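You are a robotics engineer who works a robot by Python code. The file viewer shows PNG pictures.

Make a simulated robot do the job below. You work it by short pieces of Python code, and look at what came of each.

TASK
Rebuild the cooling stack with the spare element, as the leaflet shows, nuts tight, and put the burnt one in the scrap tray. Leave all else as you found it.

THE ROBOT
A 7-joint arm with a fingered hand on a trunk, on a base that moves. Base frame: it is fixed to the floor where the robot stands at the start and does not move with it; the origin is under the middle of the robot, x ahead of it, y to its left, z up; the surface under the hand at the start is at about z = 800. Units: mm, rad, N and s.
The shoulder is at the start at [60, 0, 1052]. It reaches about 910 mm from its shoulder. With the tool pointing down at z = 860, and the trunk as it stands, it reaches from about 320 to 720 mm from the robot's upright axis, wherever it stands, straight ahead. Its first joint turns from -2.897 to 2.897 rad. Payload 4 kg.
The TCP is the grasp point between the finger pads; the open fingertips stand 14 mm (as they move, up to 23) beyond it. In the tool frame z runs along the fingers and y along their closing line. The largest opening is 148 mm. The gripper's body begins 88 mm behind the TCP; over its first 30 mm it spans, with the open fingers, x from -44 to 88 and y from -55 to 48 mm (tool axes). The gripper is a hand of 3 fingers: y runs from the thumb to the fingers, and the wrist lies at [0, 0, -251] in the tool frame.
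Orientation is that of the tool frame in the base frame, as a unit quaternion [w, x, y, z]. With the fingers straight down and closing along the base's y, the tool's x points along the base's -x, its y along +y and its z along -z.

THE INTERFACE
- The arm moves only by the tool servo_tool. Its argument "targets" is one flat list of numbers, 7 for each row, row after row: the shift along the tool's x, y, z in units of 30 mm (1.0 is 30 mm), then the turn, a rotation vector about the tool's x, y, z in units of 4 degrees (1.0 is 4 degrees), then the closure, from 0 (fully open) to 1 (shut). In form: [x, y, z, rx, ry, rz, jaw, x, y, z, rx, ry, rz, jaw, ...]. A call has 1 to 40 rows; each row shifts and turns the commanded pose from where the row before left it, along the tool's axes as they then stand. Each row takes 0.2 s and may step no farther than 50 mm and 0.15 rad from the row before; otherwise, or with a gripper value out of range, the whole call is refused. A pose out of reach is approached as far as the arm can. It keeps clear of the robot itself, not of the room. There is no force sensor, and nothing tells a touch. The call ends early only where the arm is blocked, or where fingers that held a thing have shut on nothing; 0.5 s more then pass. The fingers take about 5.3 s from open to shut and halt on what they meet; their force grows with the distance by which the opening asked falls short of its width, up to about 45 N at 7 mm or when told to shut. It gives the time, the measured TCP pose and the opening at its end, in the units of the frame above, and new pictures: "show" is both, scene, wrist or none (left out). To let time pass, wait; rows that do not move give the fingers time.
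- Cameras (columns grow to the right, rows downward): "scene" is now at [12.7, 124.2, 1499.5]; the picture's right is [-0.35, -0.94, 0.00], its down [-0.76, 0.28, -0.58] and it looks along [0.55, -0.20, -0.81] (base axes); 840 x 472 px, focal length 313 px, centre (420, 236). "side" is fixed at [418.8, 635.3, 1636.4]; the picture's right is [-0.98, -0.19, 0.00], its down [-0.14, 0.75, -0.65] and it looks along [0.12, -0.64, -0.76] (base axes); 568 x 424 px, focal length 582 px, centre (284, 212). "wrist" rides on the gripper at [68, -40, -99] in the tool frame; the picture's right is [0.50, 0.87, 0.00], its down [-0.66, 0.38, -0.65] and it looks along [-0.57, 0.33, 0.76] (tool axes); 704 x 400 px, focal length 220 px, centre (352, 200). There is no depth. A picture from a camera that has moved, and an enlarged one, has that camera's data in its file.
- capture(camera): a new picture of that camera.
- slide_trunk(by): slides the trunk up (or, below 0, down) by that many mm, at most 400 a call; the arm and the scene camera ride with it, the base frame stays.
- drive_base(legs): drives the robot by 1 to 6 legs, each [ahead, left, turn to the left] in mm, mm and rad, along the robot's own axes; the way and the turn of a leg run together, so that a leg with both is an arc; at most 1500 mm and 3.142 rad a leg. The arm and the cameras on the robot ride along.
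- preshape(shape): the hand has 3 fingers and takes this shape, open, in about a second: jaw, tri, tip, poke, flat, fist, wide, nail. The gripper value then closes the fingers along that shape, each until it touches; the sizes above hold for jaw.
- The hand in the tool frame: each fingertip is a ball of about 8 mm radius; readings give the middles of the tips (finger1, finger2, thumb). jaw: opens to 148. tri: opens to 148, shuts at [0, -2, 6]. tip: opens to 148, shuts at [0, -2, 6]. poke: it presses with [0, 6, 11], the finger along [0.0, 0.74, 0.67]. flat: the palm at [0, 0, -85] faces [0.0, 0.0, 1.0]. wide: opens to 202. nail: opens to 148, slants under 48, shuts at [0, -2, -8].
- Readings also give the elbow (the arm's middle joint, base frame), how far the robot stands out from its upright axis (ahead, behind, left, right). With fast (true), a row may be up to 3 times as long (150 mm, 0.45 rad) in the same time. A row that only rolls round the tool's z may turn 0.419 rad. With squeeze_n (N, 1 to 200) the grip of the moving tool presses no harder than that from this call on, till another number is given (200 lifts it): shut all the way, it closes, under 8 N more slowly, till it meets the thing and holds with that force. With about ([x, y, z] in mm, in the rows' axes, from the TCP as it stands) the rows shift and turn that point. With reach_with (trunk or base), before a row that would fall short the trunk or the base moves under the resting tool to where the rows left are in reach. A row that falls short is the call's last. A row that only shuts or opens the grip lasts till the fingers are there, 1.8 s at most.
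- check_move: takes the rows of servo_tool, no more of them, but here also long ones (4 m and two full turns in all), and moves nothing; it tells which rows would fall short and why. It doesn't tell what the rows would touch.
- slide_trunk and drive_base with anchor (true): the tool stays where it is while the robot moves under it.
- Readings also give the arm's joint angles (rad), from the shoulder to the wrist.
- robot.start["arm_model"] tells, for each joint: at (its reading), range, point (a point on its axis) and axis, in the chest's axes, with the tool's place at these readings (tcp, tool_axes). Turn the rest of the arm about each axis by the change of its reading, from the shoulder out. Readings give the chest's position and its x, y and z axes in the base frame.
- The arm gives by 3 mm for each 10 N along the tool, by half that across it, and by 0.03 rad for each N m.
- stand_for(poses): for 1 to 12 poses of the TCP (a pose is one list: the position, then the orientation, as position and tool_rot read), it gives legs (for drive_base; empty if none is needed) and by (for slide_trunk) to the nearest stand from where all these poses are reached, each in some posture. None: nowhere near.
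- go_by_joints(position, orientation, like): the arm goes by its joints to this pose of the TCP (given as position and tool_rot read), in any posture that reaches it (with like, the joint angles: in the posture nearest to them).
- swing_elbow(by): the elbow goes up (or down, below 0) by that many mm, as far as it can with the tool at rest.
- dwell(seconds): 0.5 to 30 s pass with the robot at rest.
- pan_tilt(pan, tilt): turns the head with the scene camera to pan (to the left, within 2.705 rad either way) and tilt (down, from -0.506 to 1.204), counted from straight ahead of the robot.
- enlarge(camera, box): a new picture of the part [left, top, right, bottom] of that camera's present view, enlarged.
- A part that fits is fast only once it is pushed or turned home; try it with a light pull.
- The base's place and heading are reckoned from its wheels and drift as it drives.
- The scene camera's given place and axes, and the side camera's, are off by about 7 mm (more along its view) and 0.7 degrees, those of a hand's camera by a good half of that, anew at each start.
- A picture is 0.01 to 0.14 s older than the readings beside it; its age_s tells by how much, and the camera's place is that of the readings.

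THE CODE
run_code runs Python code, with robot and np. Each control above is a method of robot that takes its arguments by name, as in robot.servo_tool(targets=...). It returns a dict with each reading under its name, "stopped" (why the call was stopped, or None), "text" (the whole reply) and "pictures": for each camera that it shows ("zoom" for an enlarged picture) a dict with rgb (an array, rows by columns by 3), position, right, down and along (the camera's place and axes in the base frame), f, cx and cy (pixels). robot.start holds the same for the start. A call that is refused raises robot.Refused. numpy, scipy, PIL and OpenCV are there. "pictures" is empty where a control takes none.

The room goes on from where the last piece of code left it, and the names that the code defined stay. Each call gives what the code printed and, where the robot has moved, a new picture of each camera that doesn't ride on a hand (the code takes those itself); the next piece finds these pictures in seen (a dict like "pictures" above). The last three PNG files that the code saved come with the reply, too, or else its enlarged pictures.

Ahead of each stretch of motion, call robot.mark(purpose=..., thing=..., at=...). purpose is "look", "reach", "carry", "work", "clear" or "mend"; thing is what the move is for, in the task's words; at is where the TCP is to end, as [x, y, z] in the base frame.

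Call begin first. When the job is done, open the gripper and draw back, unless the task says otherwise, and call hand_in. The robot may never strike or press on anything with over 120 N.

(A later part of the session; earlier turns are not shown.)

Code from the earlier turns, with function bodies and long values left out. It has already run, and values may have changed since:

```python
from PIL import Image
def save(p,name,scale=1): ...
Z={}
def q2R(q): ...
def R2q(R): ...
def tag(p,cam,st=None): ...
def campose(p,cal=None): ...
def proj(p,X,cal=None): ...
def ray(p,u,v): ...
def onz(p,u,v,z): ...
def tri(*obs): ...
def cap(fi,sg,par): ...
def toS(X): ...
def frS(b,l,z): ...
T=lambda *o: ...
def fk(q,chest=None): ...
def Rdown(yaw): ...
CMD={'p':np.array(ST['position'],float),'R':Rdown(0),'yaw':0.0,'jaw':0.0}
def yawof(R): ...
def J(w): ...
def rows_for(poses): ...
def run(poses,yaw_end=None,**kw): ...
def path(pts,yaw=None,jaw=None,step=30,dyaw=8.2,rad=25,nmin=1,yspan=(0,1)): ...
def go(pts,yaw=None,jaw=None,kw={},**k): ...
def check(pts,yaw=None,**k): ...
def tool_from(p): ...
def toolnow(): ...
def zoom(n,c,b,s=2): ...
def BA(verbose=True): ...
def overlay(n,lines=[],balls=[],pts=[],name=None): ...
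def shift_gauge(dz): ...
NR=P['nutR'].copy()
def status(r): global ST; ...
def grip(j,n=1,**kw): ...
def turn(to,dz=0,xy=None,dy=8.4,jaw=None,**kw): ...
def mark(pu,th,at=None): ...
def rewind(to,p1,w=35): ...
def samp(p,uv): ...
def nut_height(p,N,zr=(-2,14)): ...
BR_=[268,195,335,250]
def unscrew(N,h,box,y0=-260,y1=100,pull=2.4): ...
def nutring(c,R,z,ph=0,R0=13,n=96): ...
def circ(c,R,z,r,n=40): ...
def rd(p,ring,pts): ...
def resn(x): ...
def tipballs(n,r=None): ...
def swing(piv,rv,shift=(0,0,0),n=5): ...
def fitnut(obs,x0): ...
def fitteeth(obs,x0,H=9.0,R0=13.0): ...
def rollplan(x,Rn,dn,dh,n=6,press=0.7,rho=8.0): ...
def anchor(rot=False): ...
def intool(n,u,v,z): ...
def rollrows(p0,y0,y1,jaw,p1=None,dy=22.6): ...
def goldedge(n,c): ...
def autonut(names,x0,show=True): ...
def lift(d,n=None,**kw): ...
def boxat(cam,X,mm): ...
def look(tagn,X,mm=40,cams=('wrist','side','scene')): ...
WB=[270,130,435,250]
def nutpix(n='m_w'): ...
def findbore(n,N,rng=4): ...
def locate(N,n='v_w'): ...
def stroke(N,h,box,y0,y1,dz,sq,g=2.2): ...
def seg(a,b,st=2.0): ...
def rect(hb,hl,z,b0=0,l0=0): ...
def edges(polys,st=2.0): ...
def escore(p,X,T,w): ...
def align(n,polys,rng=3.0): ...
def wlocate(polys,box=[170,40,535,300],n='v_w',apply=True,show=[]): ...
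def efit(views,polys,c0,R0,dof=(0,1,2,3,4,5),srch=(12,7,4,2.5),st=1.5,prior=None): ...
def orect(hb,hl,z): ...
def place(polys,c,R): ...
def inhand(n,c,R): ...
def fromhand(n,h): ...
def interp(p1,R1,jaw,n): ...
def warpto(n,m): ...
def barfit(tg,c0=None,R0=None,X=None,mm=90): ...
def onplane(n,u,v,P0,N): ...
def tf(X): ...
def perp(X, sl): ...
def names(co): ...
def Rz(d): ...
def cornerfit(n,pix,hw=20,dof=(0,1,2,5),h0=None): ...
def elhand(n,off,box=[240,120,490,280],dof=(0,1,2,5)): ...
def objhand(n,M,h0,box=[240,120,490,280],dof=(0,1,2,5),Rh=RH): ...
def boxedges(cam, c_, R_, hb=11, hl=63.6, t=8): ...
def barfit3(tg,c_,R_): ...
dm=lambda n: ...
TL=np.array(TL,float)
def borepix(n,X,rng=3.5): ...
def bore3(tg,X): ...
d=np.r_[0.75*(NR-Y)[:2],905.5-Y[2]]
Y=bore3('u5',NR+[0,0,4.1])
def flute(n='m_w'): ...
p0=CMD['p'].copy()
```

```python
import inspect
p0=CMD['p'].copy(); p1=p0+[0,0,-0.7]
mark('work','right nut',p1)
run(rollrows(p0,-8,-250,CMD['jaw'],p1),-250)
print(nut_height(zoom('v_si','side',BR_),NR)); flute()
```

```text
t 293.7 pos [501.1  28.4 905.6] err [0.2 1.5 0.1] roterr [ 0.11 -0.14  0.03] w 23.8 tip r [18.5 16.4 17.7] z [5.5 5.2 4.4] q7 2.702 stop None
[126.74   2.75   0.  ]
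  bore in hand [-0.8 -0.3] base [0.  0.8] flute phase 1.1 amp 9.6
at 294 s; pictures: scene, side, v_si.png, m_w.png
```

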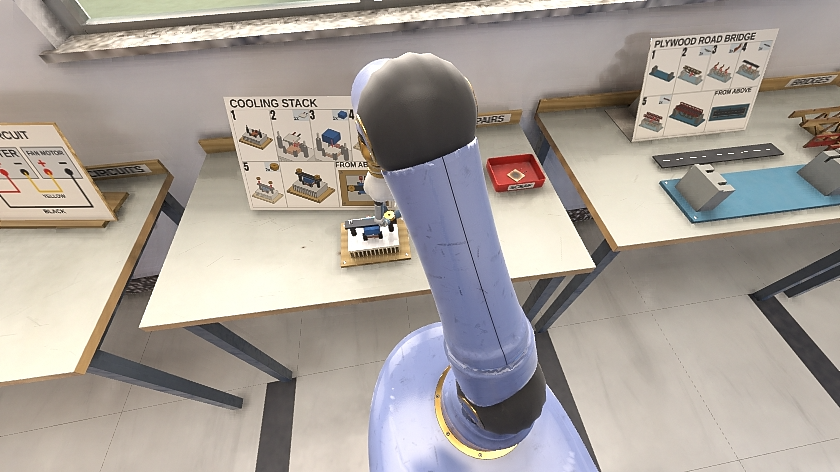

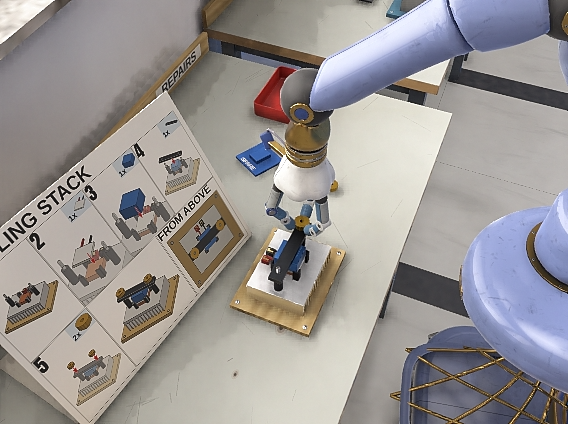

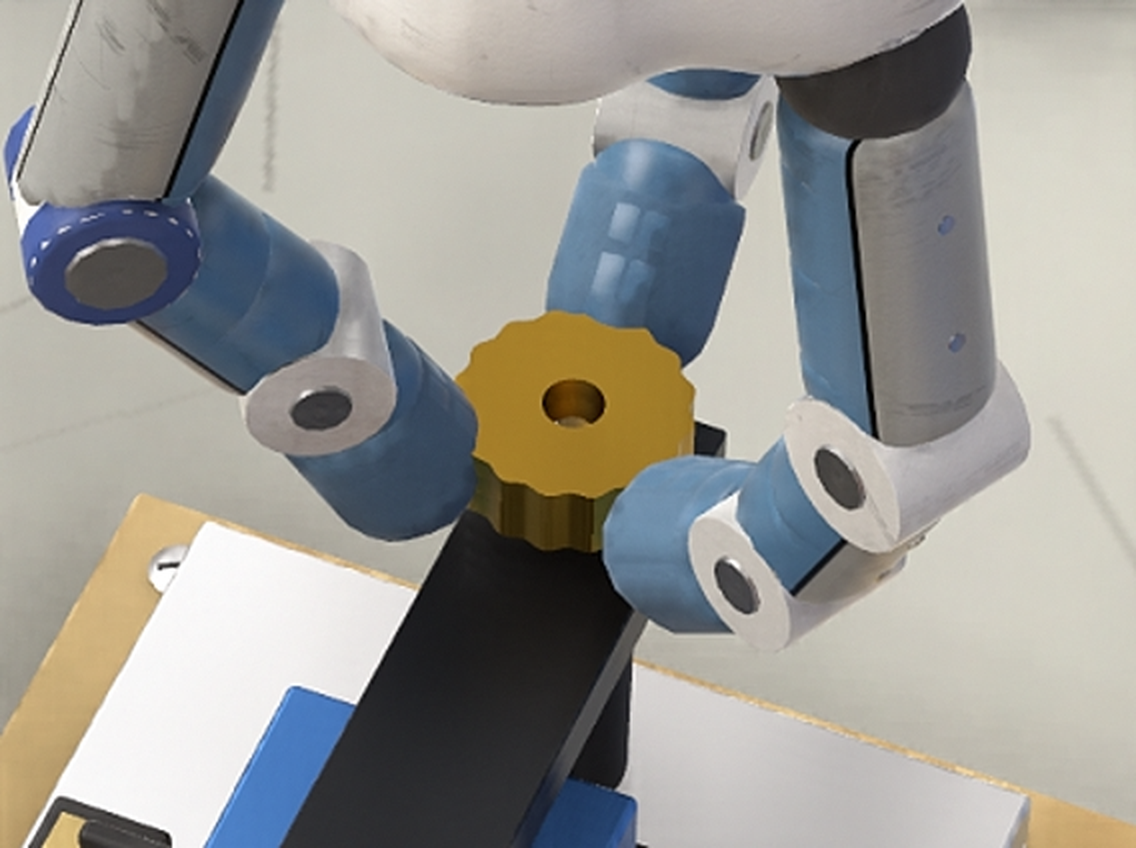

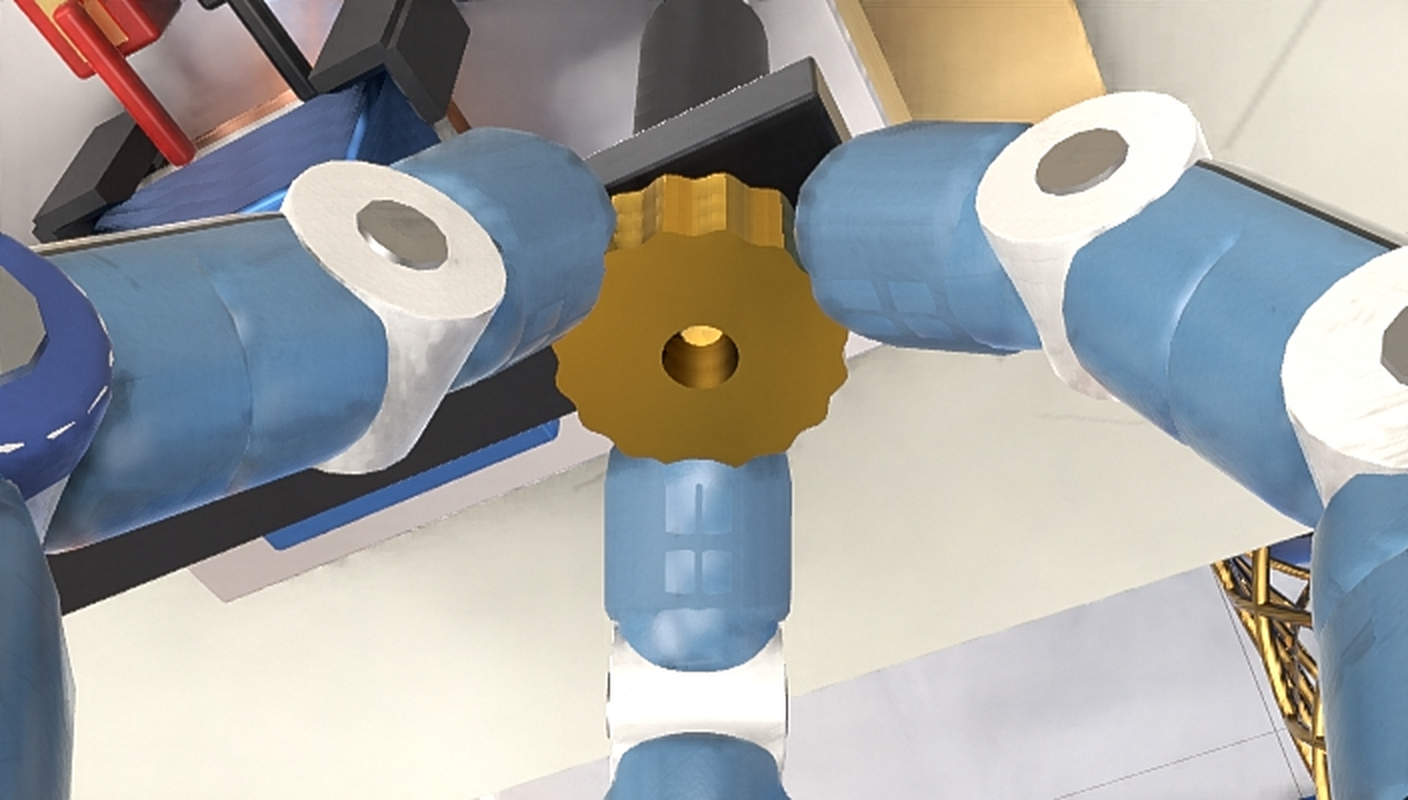

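```python
zoom('lf_a','side',[20,250,190,410]); zoom('lf_b','scene',[235,155,375,215])
```

```text
at 294 s; pictures: lf_a.png, lf_b.png
```

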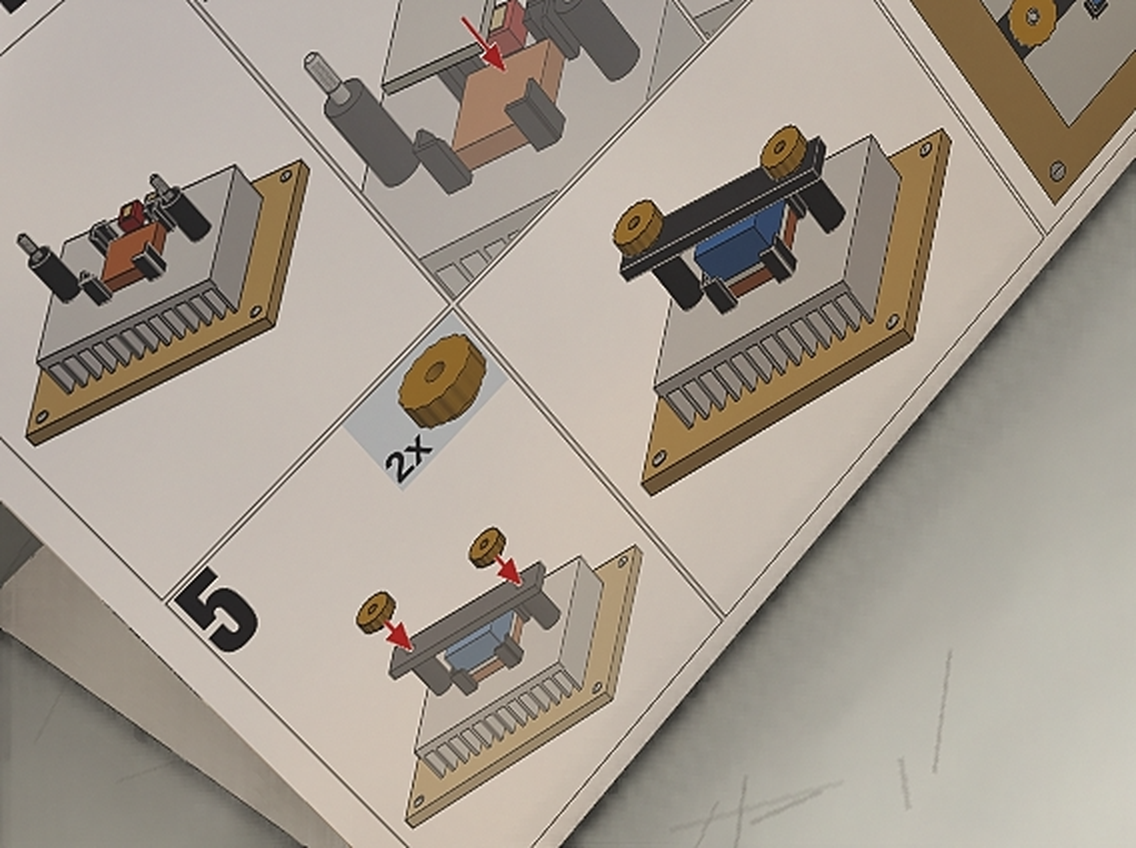

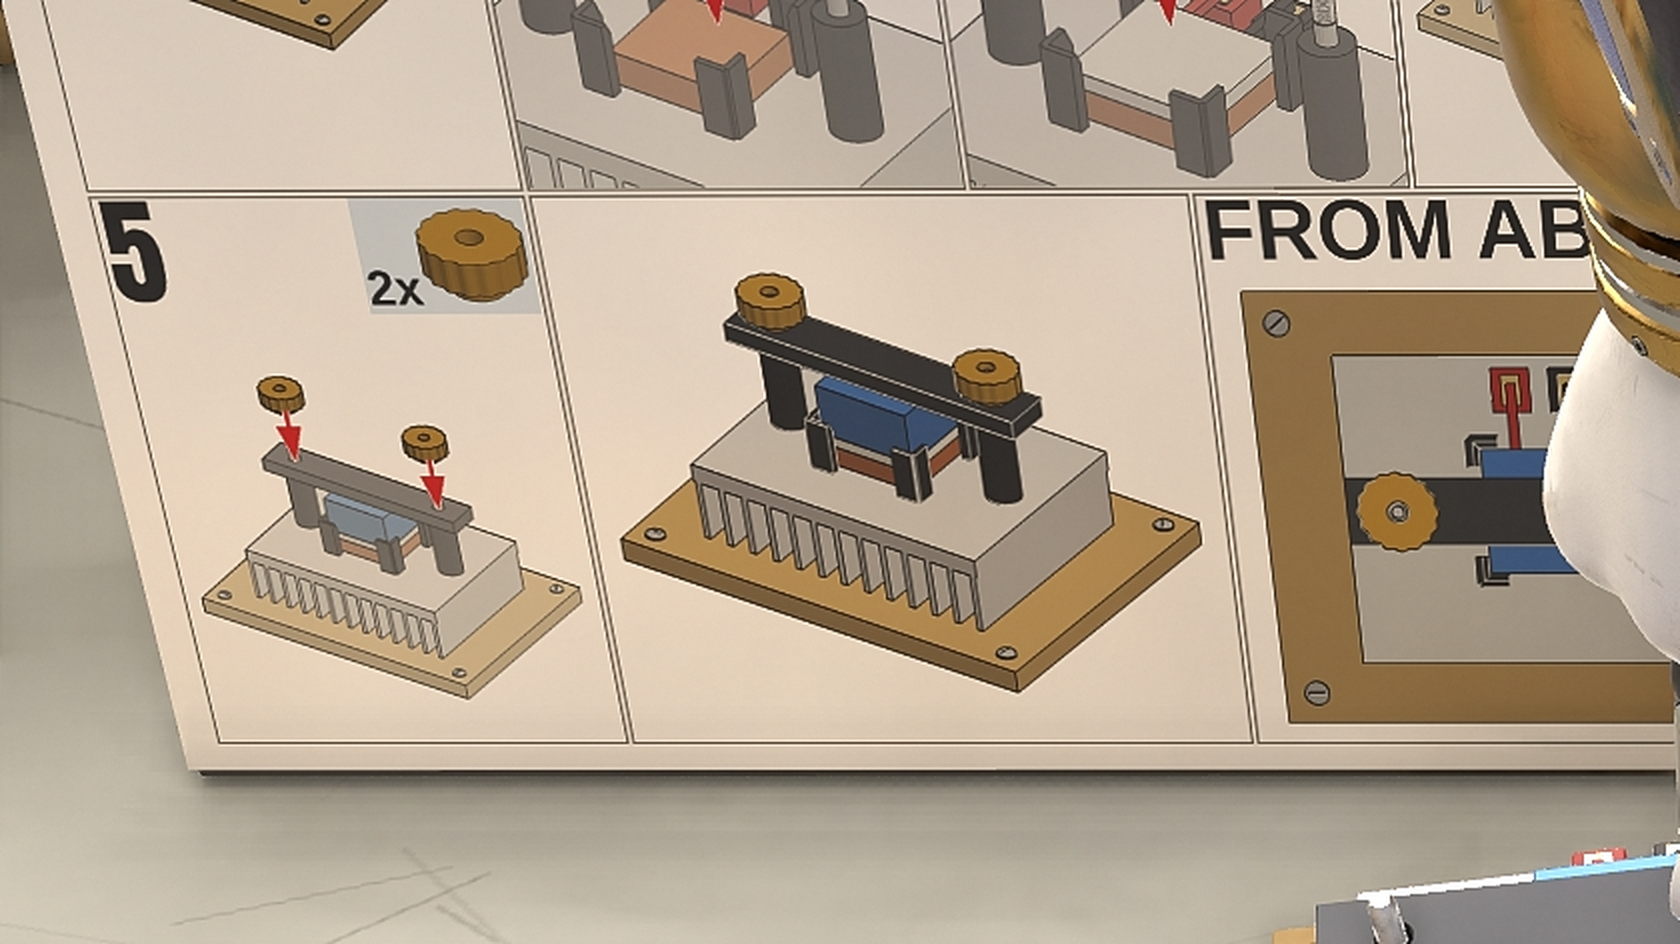

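```python
locate(NR+[0,0,3.0])
mark('work','right nut',NR+[0,0,2.2+1.75])
h=stroke(NR,2.75,BR_,110,-255,-1,14); flute()
```

```text
seen: score 110 hand [501.4  27.9 905.5] corr [ 0.5  1.  -0. ]
t 298.4 pos [503.5  27.3 906.9] err [ 1.1 -0.6  0.2] roterr [ 0.12 -0.26  0.37] w 33.7 tip r [25.4 25.1 26. ] z [6.  6.3 6.6] q7 -2.855 stop None
  seen: score 120 hand [503.3  27.6 906.7] corr [ 0.9 -0.3 -0.1]
t 299.8 pos [503.4  28.2 905.4] err [ 1.   0.3 -1.4] roterr [ 0.18 -0.17  0.11] w 19.5 tip r [17.6 18.3 16.8] z [5.8 5.8 5.6] q7 -2.85 stop None
t 303.7 pos [502.   27.4 904.2] err [-0.4 -0.5 -1.5] roterr [ 0.23 -0.44 -0.01] w 19.1 tip r [16.8 16.9 16.8] z [6.2 5.4 5.6] q7 2.772 stop None
height [123.05   1.75   0.  ]
  bore in hand [-0.3 -0.3] base [0.2 0.4] flute phase -0.3 amp 4.1
at 304 s; pictures: scene, side, v_w.png, v_si.png, m_w.png
```

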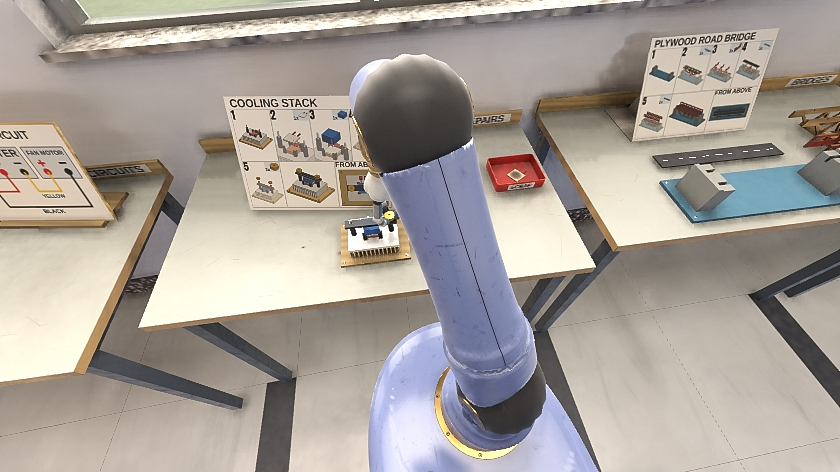

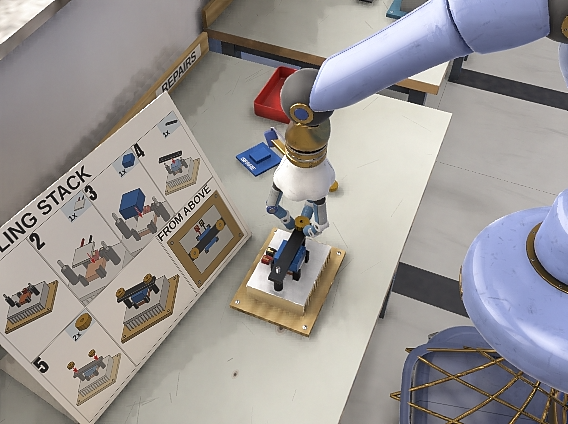

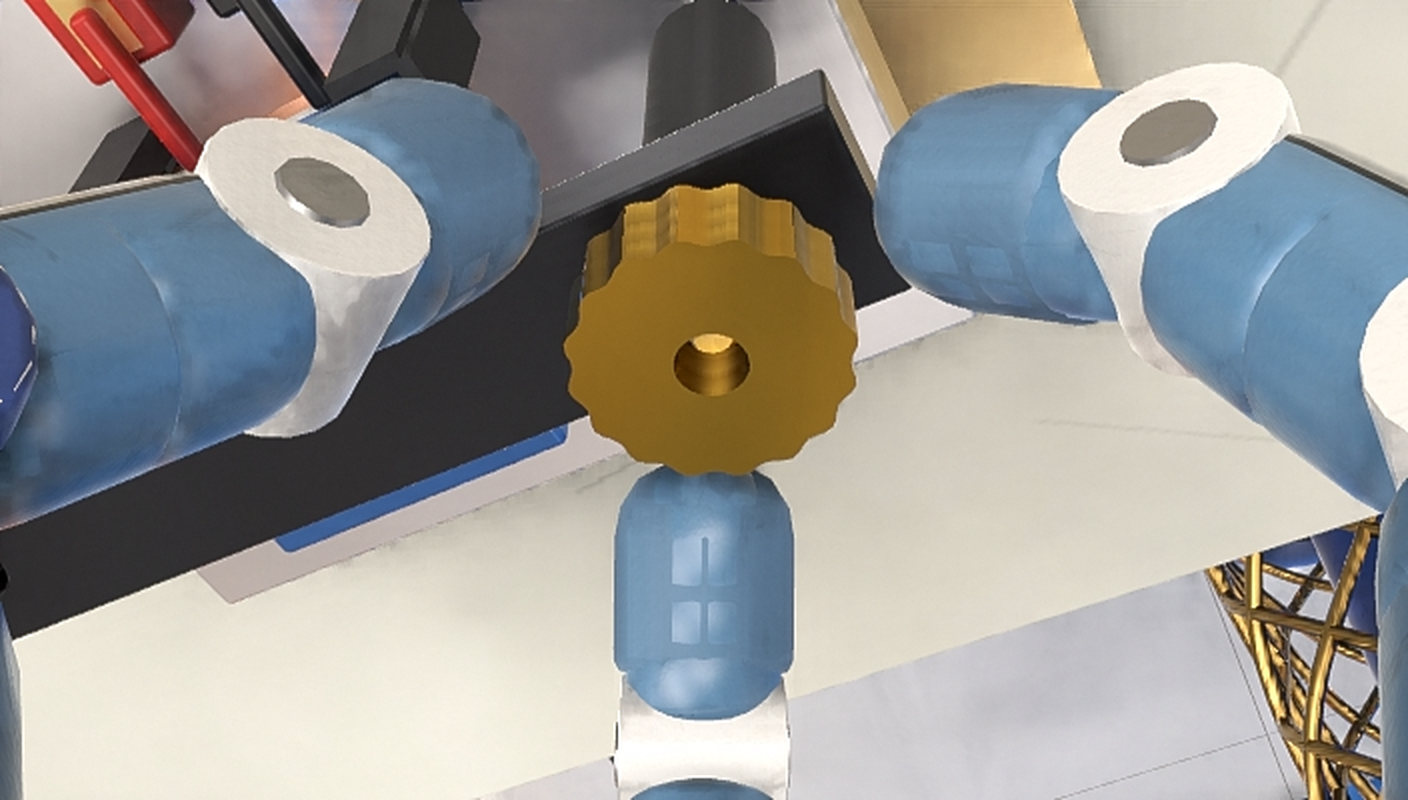

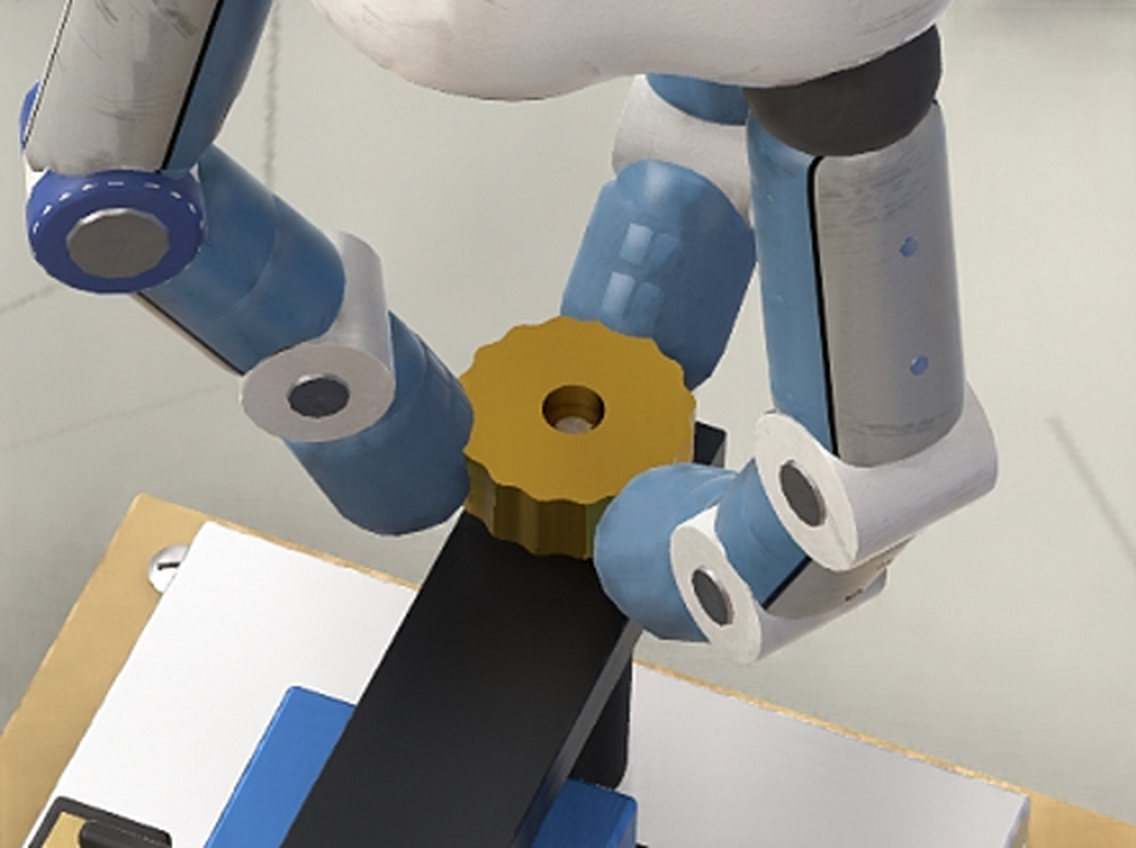

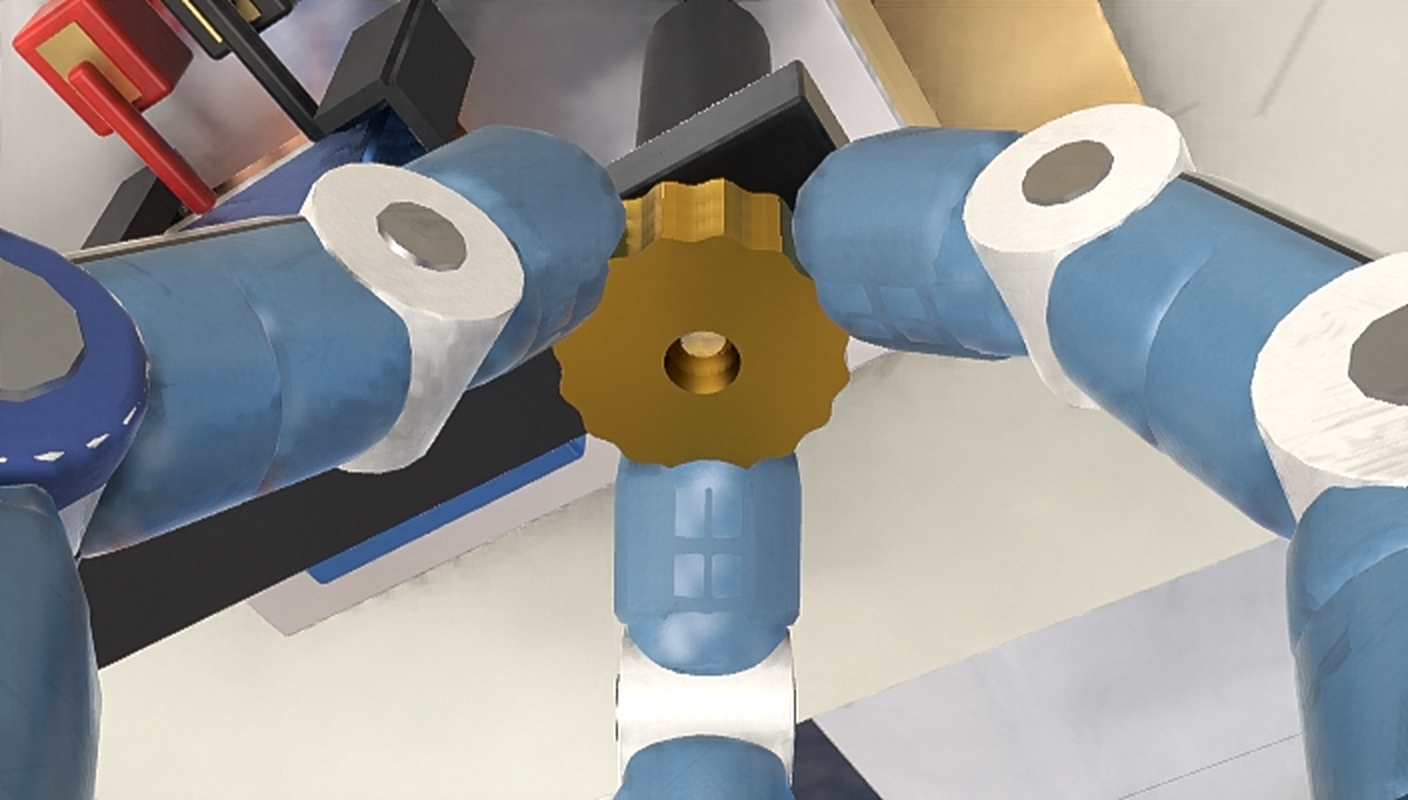

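```python
mark('work','right nut',NR+[0,0,2.4+0.75])
h=stroke(NR,1.75,BR_,110,-258,-1,14,g=2.4); flute()
```

```text
t 308.5 pos [503.2  26.7 904. ] err [ 0.8 -1.2 -1.9] roterr [ 0.06 -0.29  0.51] w 34.0 tip r [25.5 25.3 25.9] z [5.6 5.9 5.8] q7 -2.845 stop None
  seen: score 117 hand [502.5  27.1 905. ] corr [ 0.1 -0.8 -0.9]
t 309.4 pos [502.   29.5 906.6] err [-0.4  1.6  0.7] roterr [ 0.08 -0.12  0.01] w 20.6 tip r [21.  18.8 19.6] z [5.1 6.2 5.4] q7 -2.84 stop None
t 313.3 pos [502.6  28.6 903.6] err [ 0.3  0.7 -1.3] roterr [ 0.14 -0.49 -0.03] w 21.0 tip r [18.6 16.3 17. ] z [5.  5.1 5.1] q7 2.833 stop None
height [117.69   0.75   0.  ]
  bore in hand [-0.1  0.4] base [-0.4  0. ] flute phase 2.4 amp 7.8
at 313 s; pictures: scene, side, v_w.png, v_si.png, m_w.png
```

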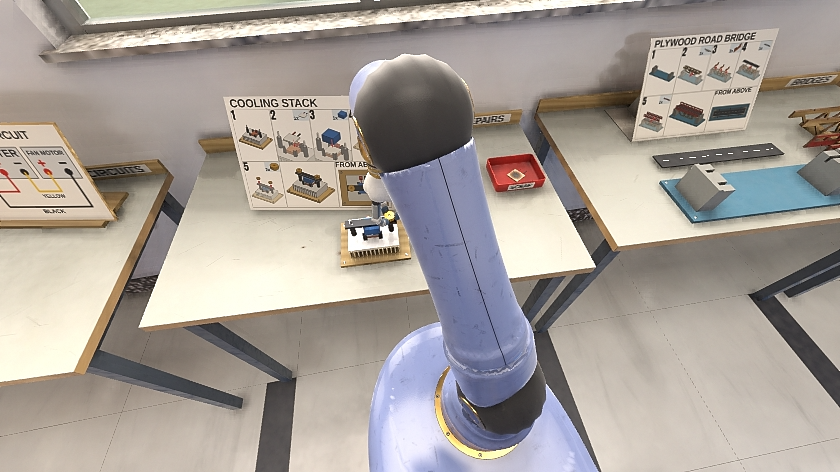

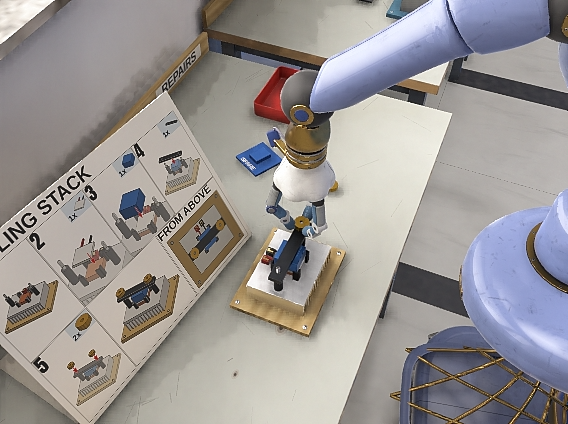

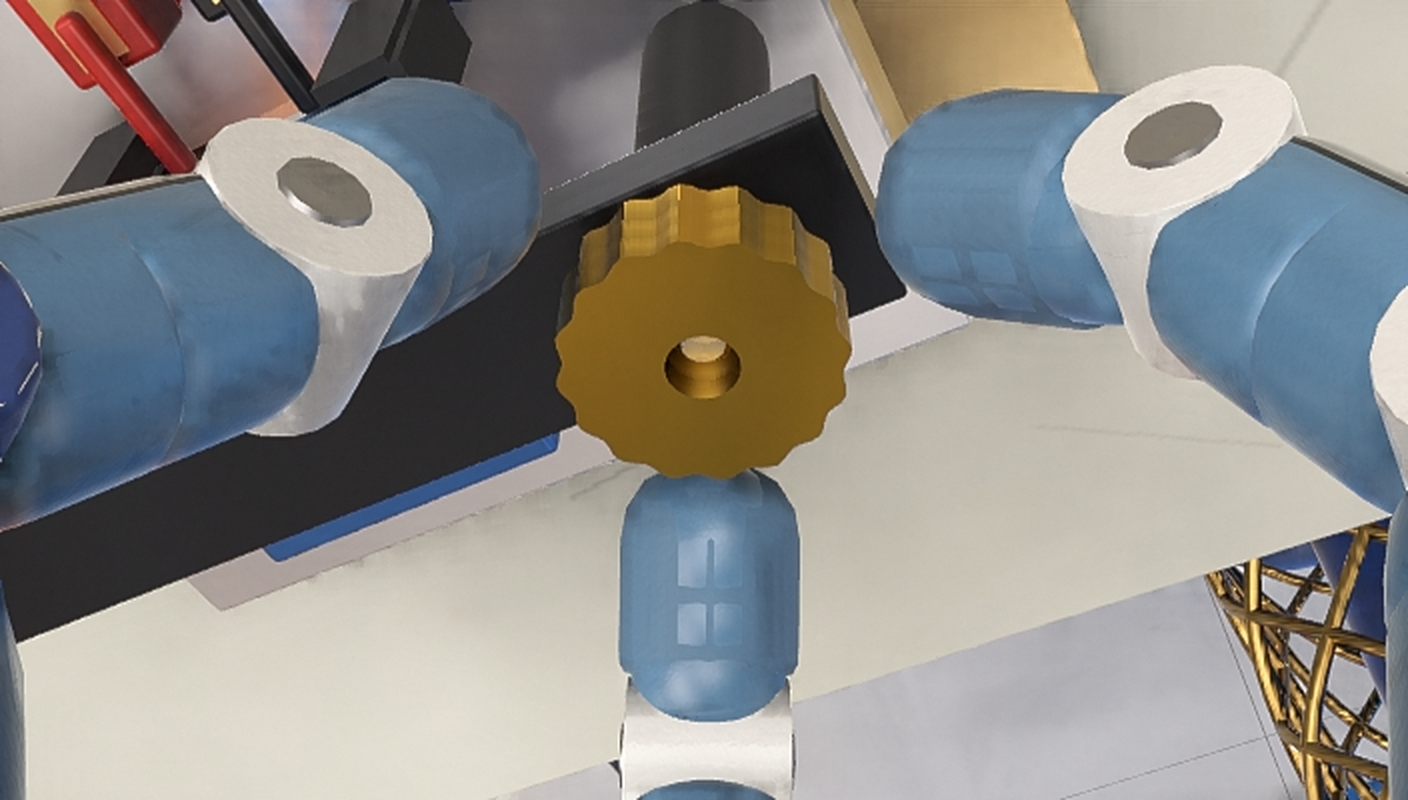

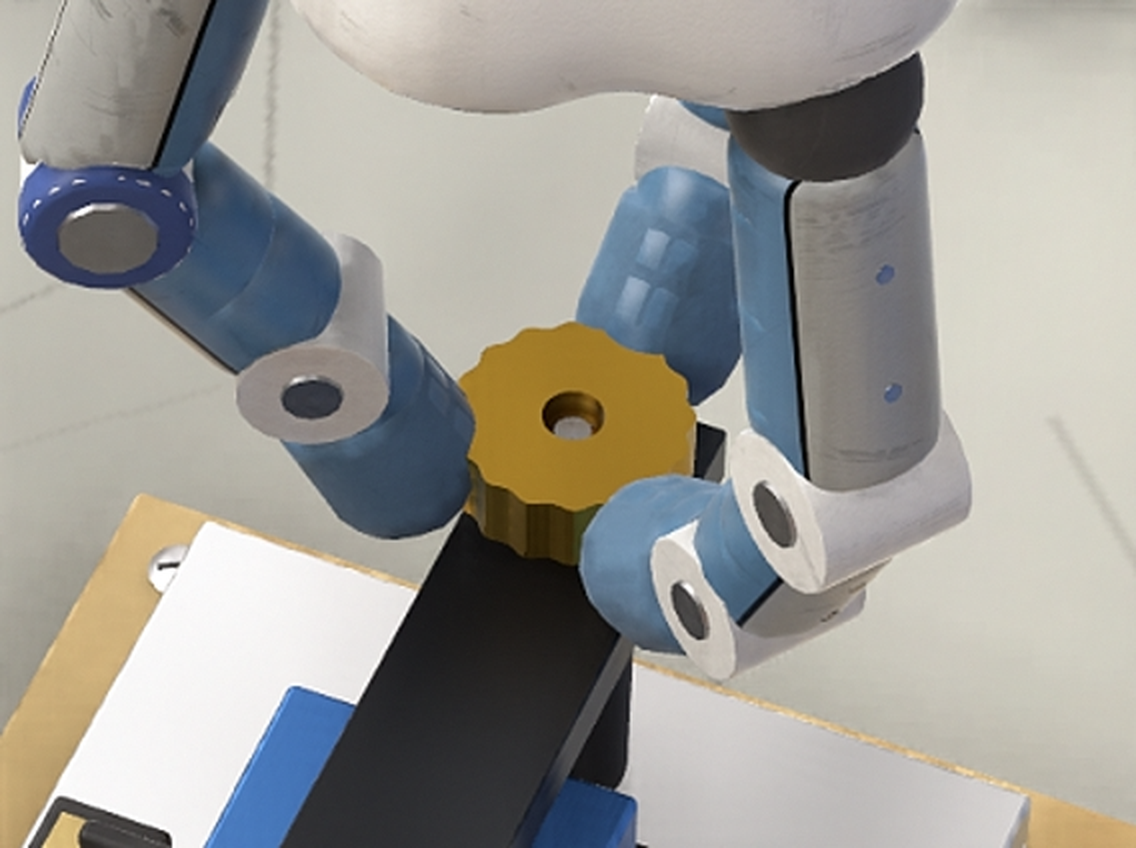

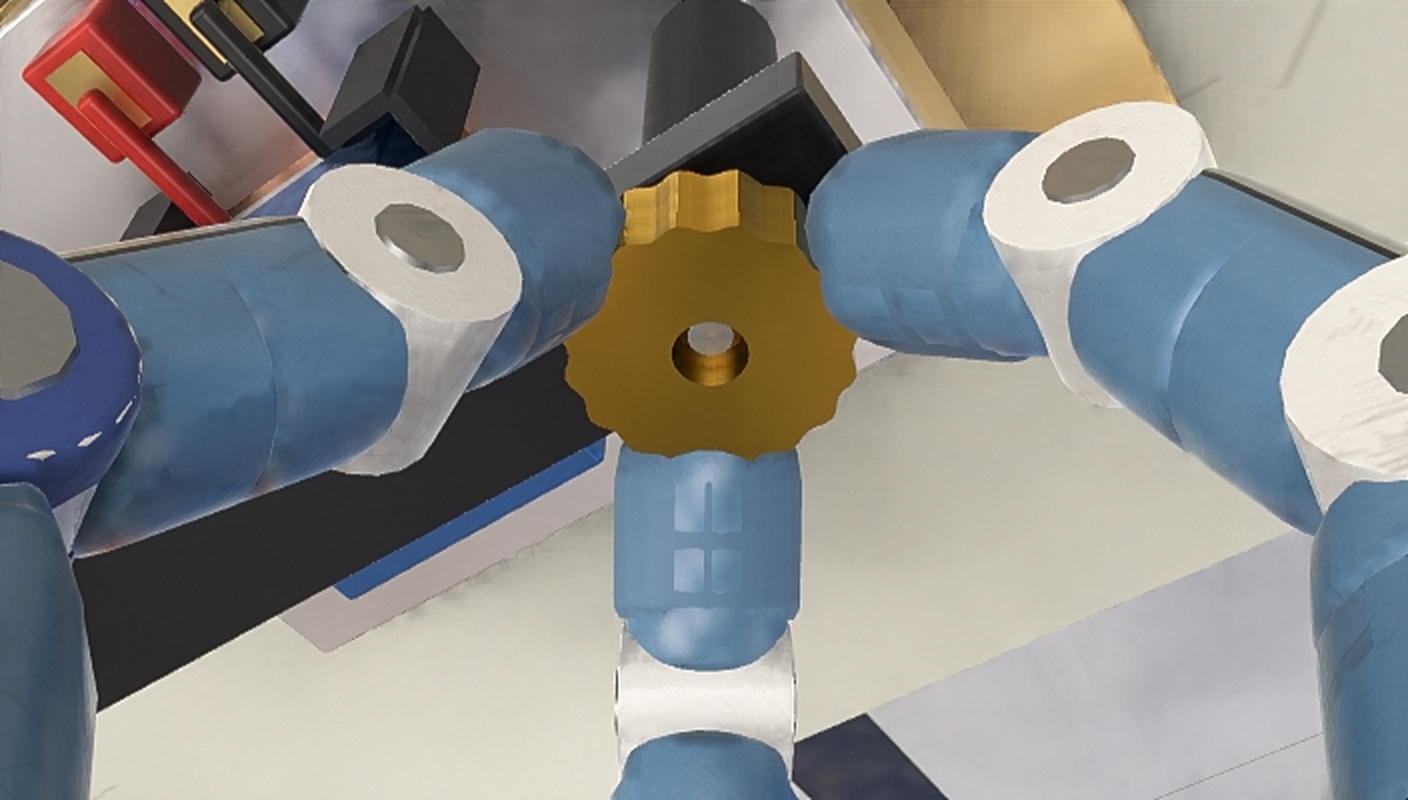

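```python
p0=CMD['p'].copy()
mark('clear','right nut',p0)
grip(J(38),1)
tg=TL+[0,0,2.2+14]
mark('reach','left nut',TL+[0,0,2.2])
go([[p0[0],p0[1],939],[TL[0],TL[1],903],tg],0,J(38),yspan=(0,0.95))
locate(TL); Y=bore3('ln',TL)
```

```text
t 314.5 pos [501.6  27.7 903.8] err [-0.7 -0.2 -1.2] roterr [ 0.1  -0.47  0.33] w 37.6 tip r [26.3 25.6 27.1] z [5.5 5.9 5.4] q7 2.829 stop None
t 321.5 pos [ 471.4 -148.9  828.5] err [ 0.5  1.7 -1.1] roterr [ 0.12 -0.33  0.43] w 37.4 tip r [26.3 25.6 27.1] z [5.5 5.9 5.4] q7 -1.588 stop None
  seen: score 128 hand [ 470.2 -150.2  828.4] corr [-0.7  0.4 -1.2]
  bore [ 471.42 -154.72  809.14] S [   9.8 -233.   809.1] [0.38, 0.38] 198 12
at 322 s; pictures: scene, side, v_w.png, ln_si.png, ln_sc.png
```

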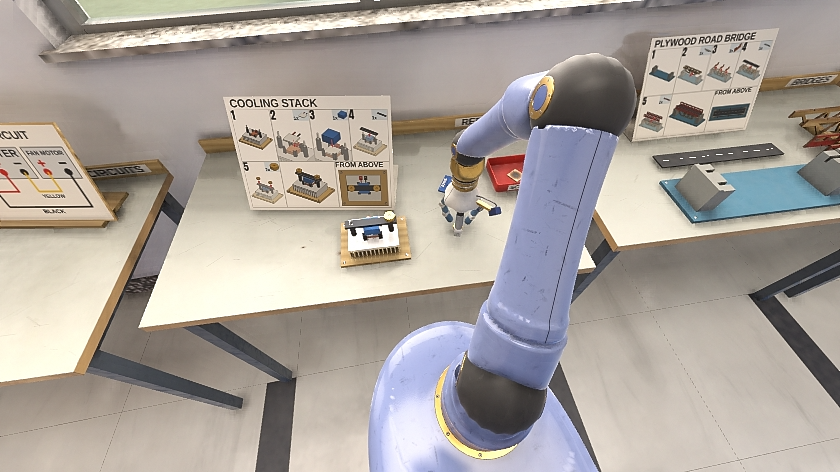

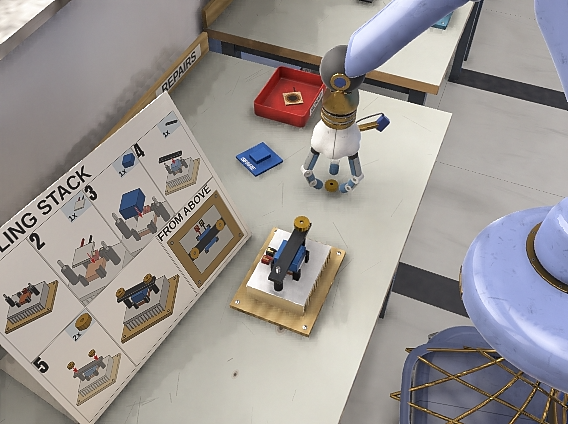

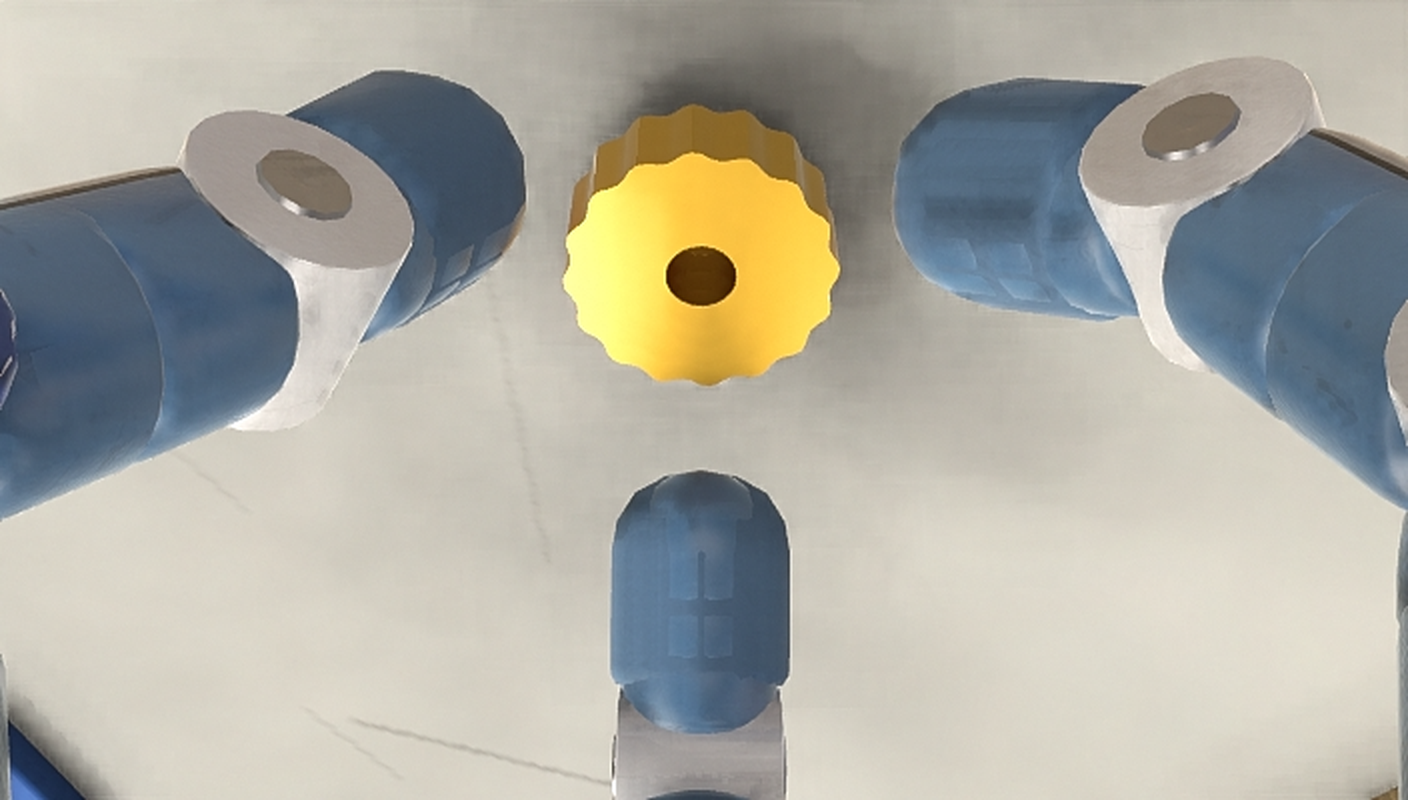

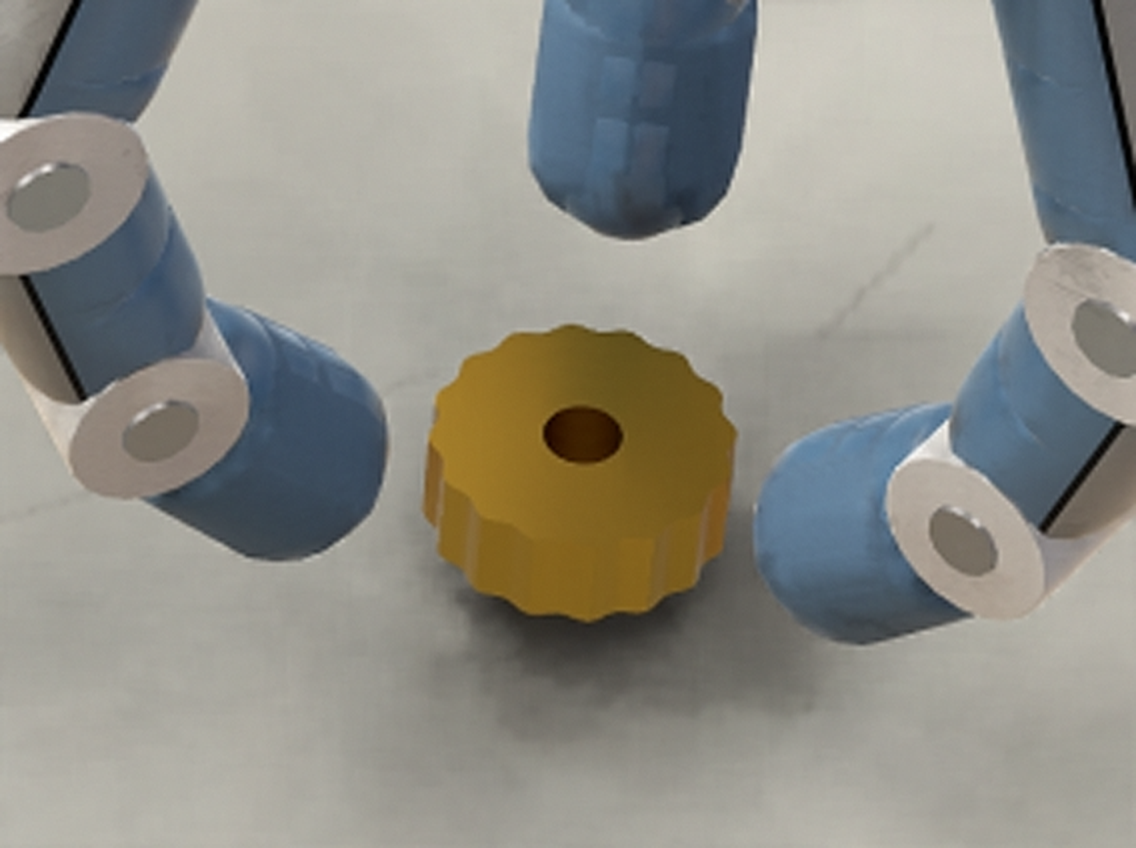

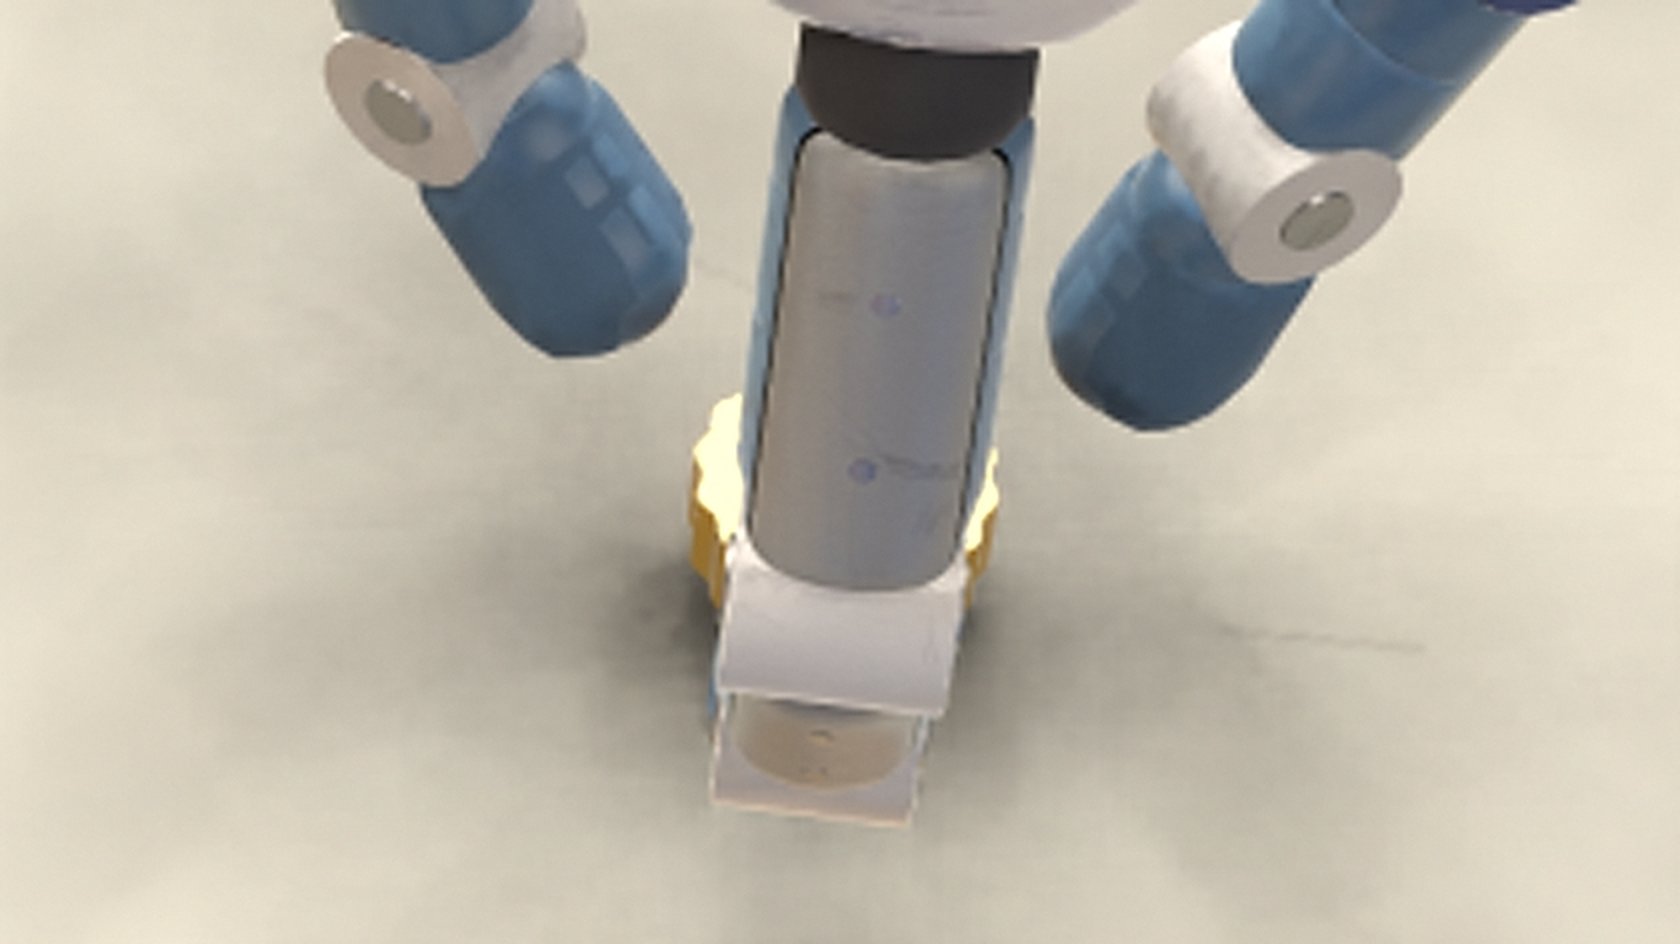

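```python
go([TL+[0,0,2.2]],0,J(38),step=6)
locate(TL); look('ln',TL,36,cams=('side',))
```

```text
t 322.4 pos [ 470.6 -150.   815.7] err [-0.2  0.6  0.1] roterr [ 0.12 -0.27  0.34] w 37.4 tip r [26.3 25.6 27.1] z [5.5 5.9 5.4] q7 -1.574 stop None
  seen: score 131 hand [ 471.  -150.3  815.8] corr [0.1 0.4 0.2]
at 322 s; pictures: scene, side, v_w.png, ln_si.png
```

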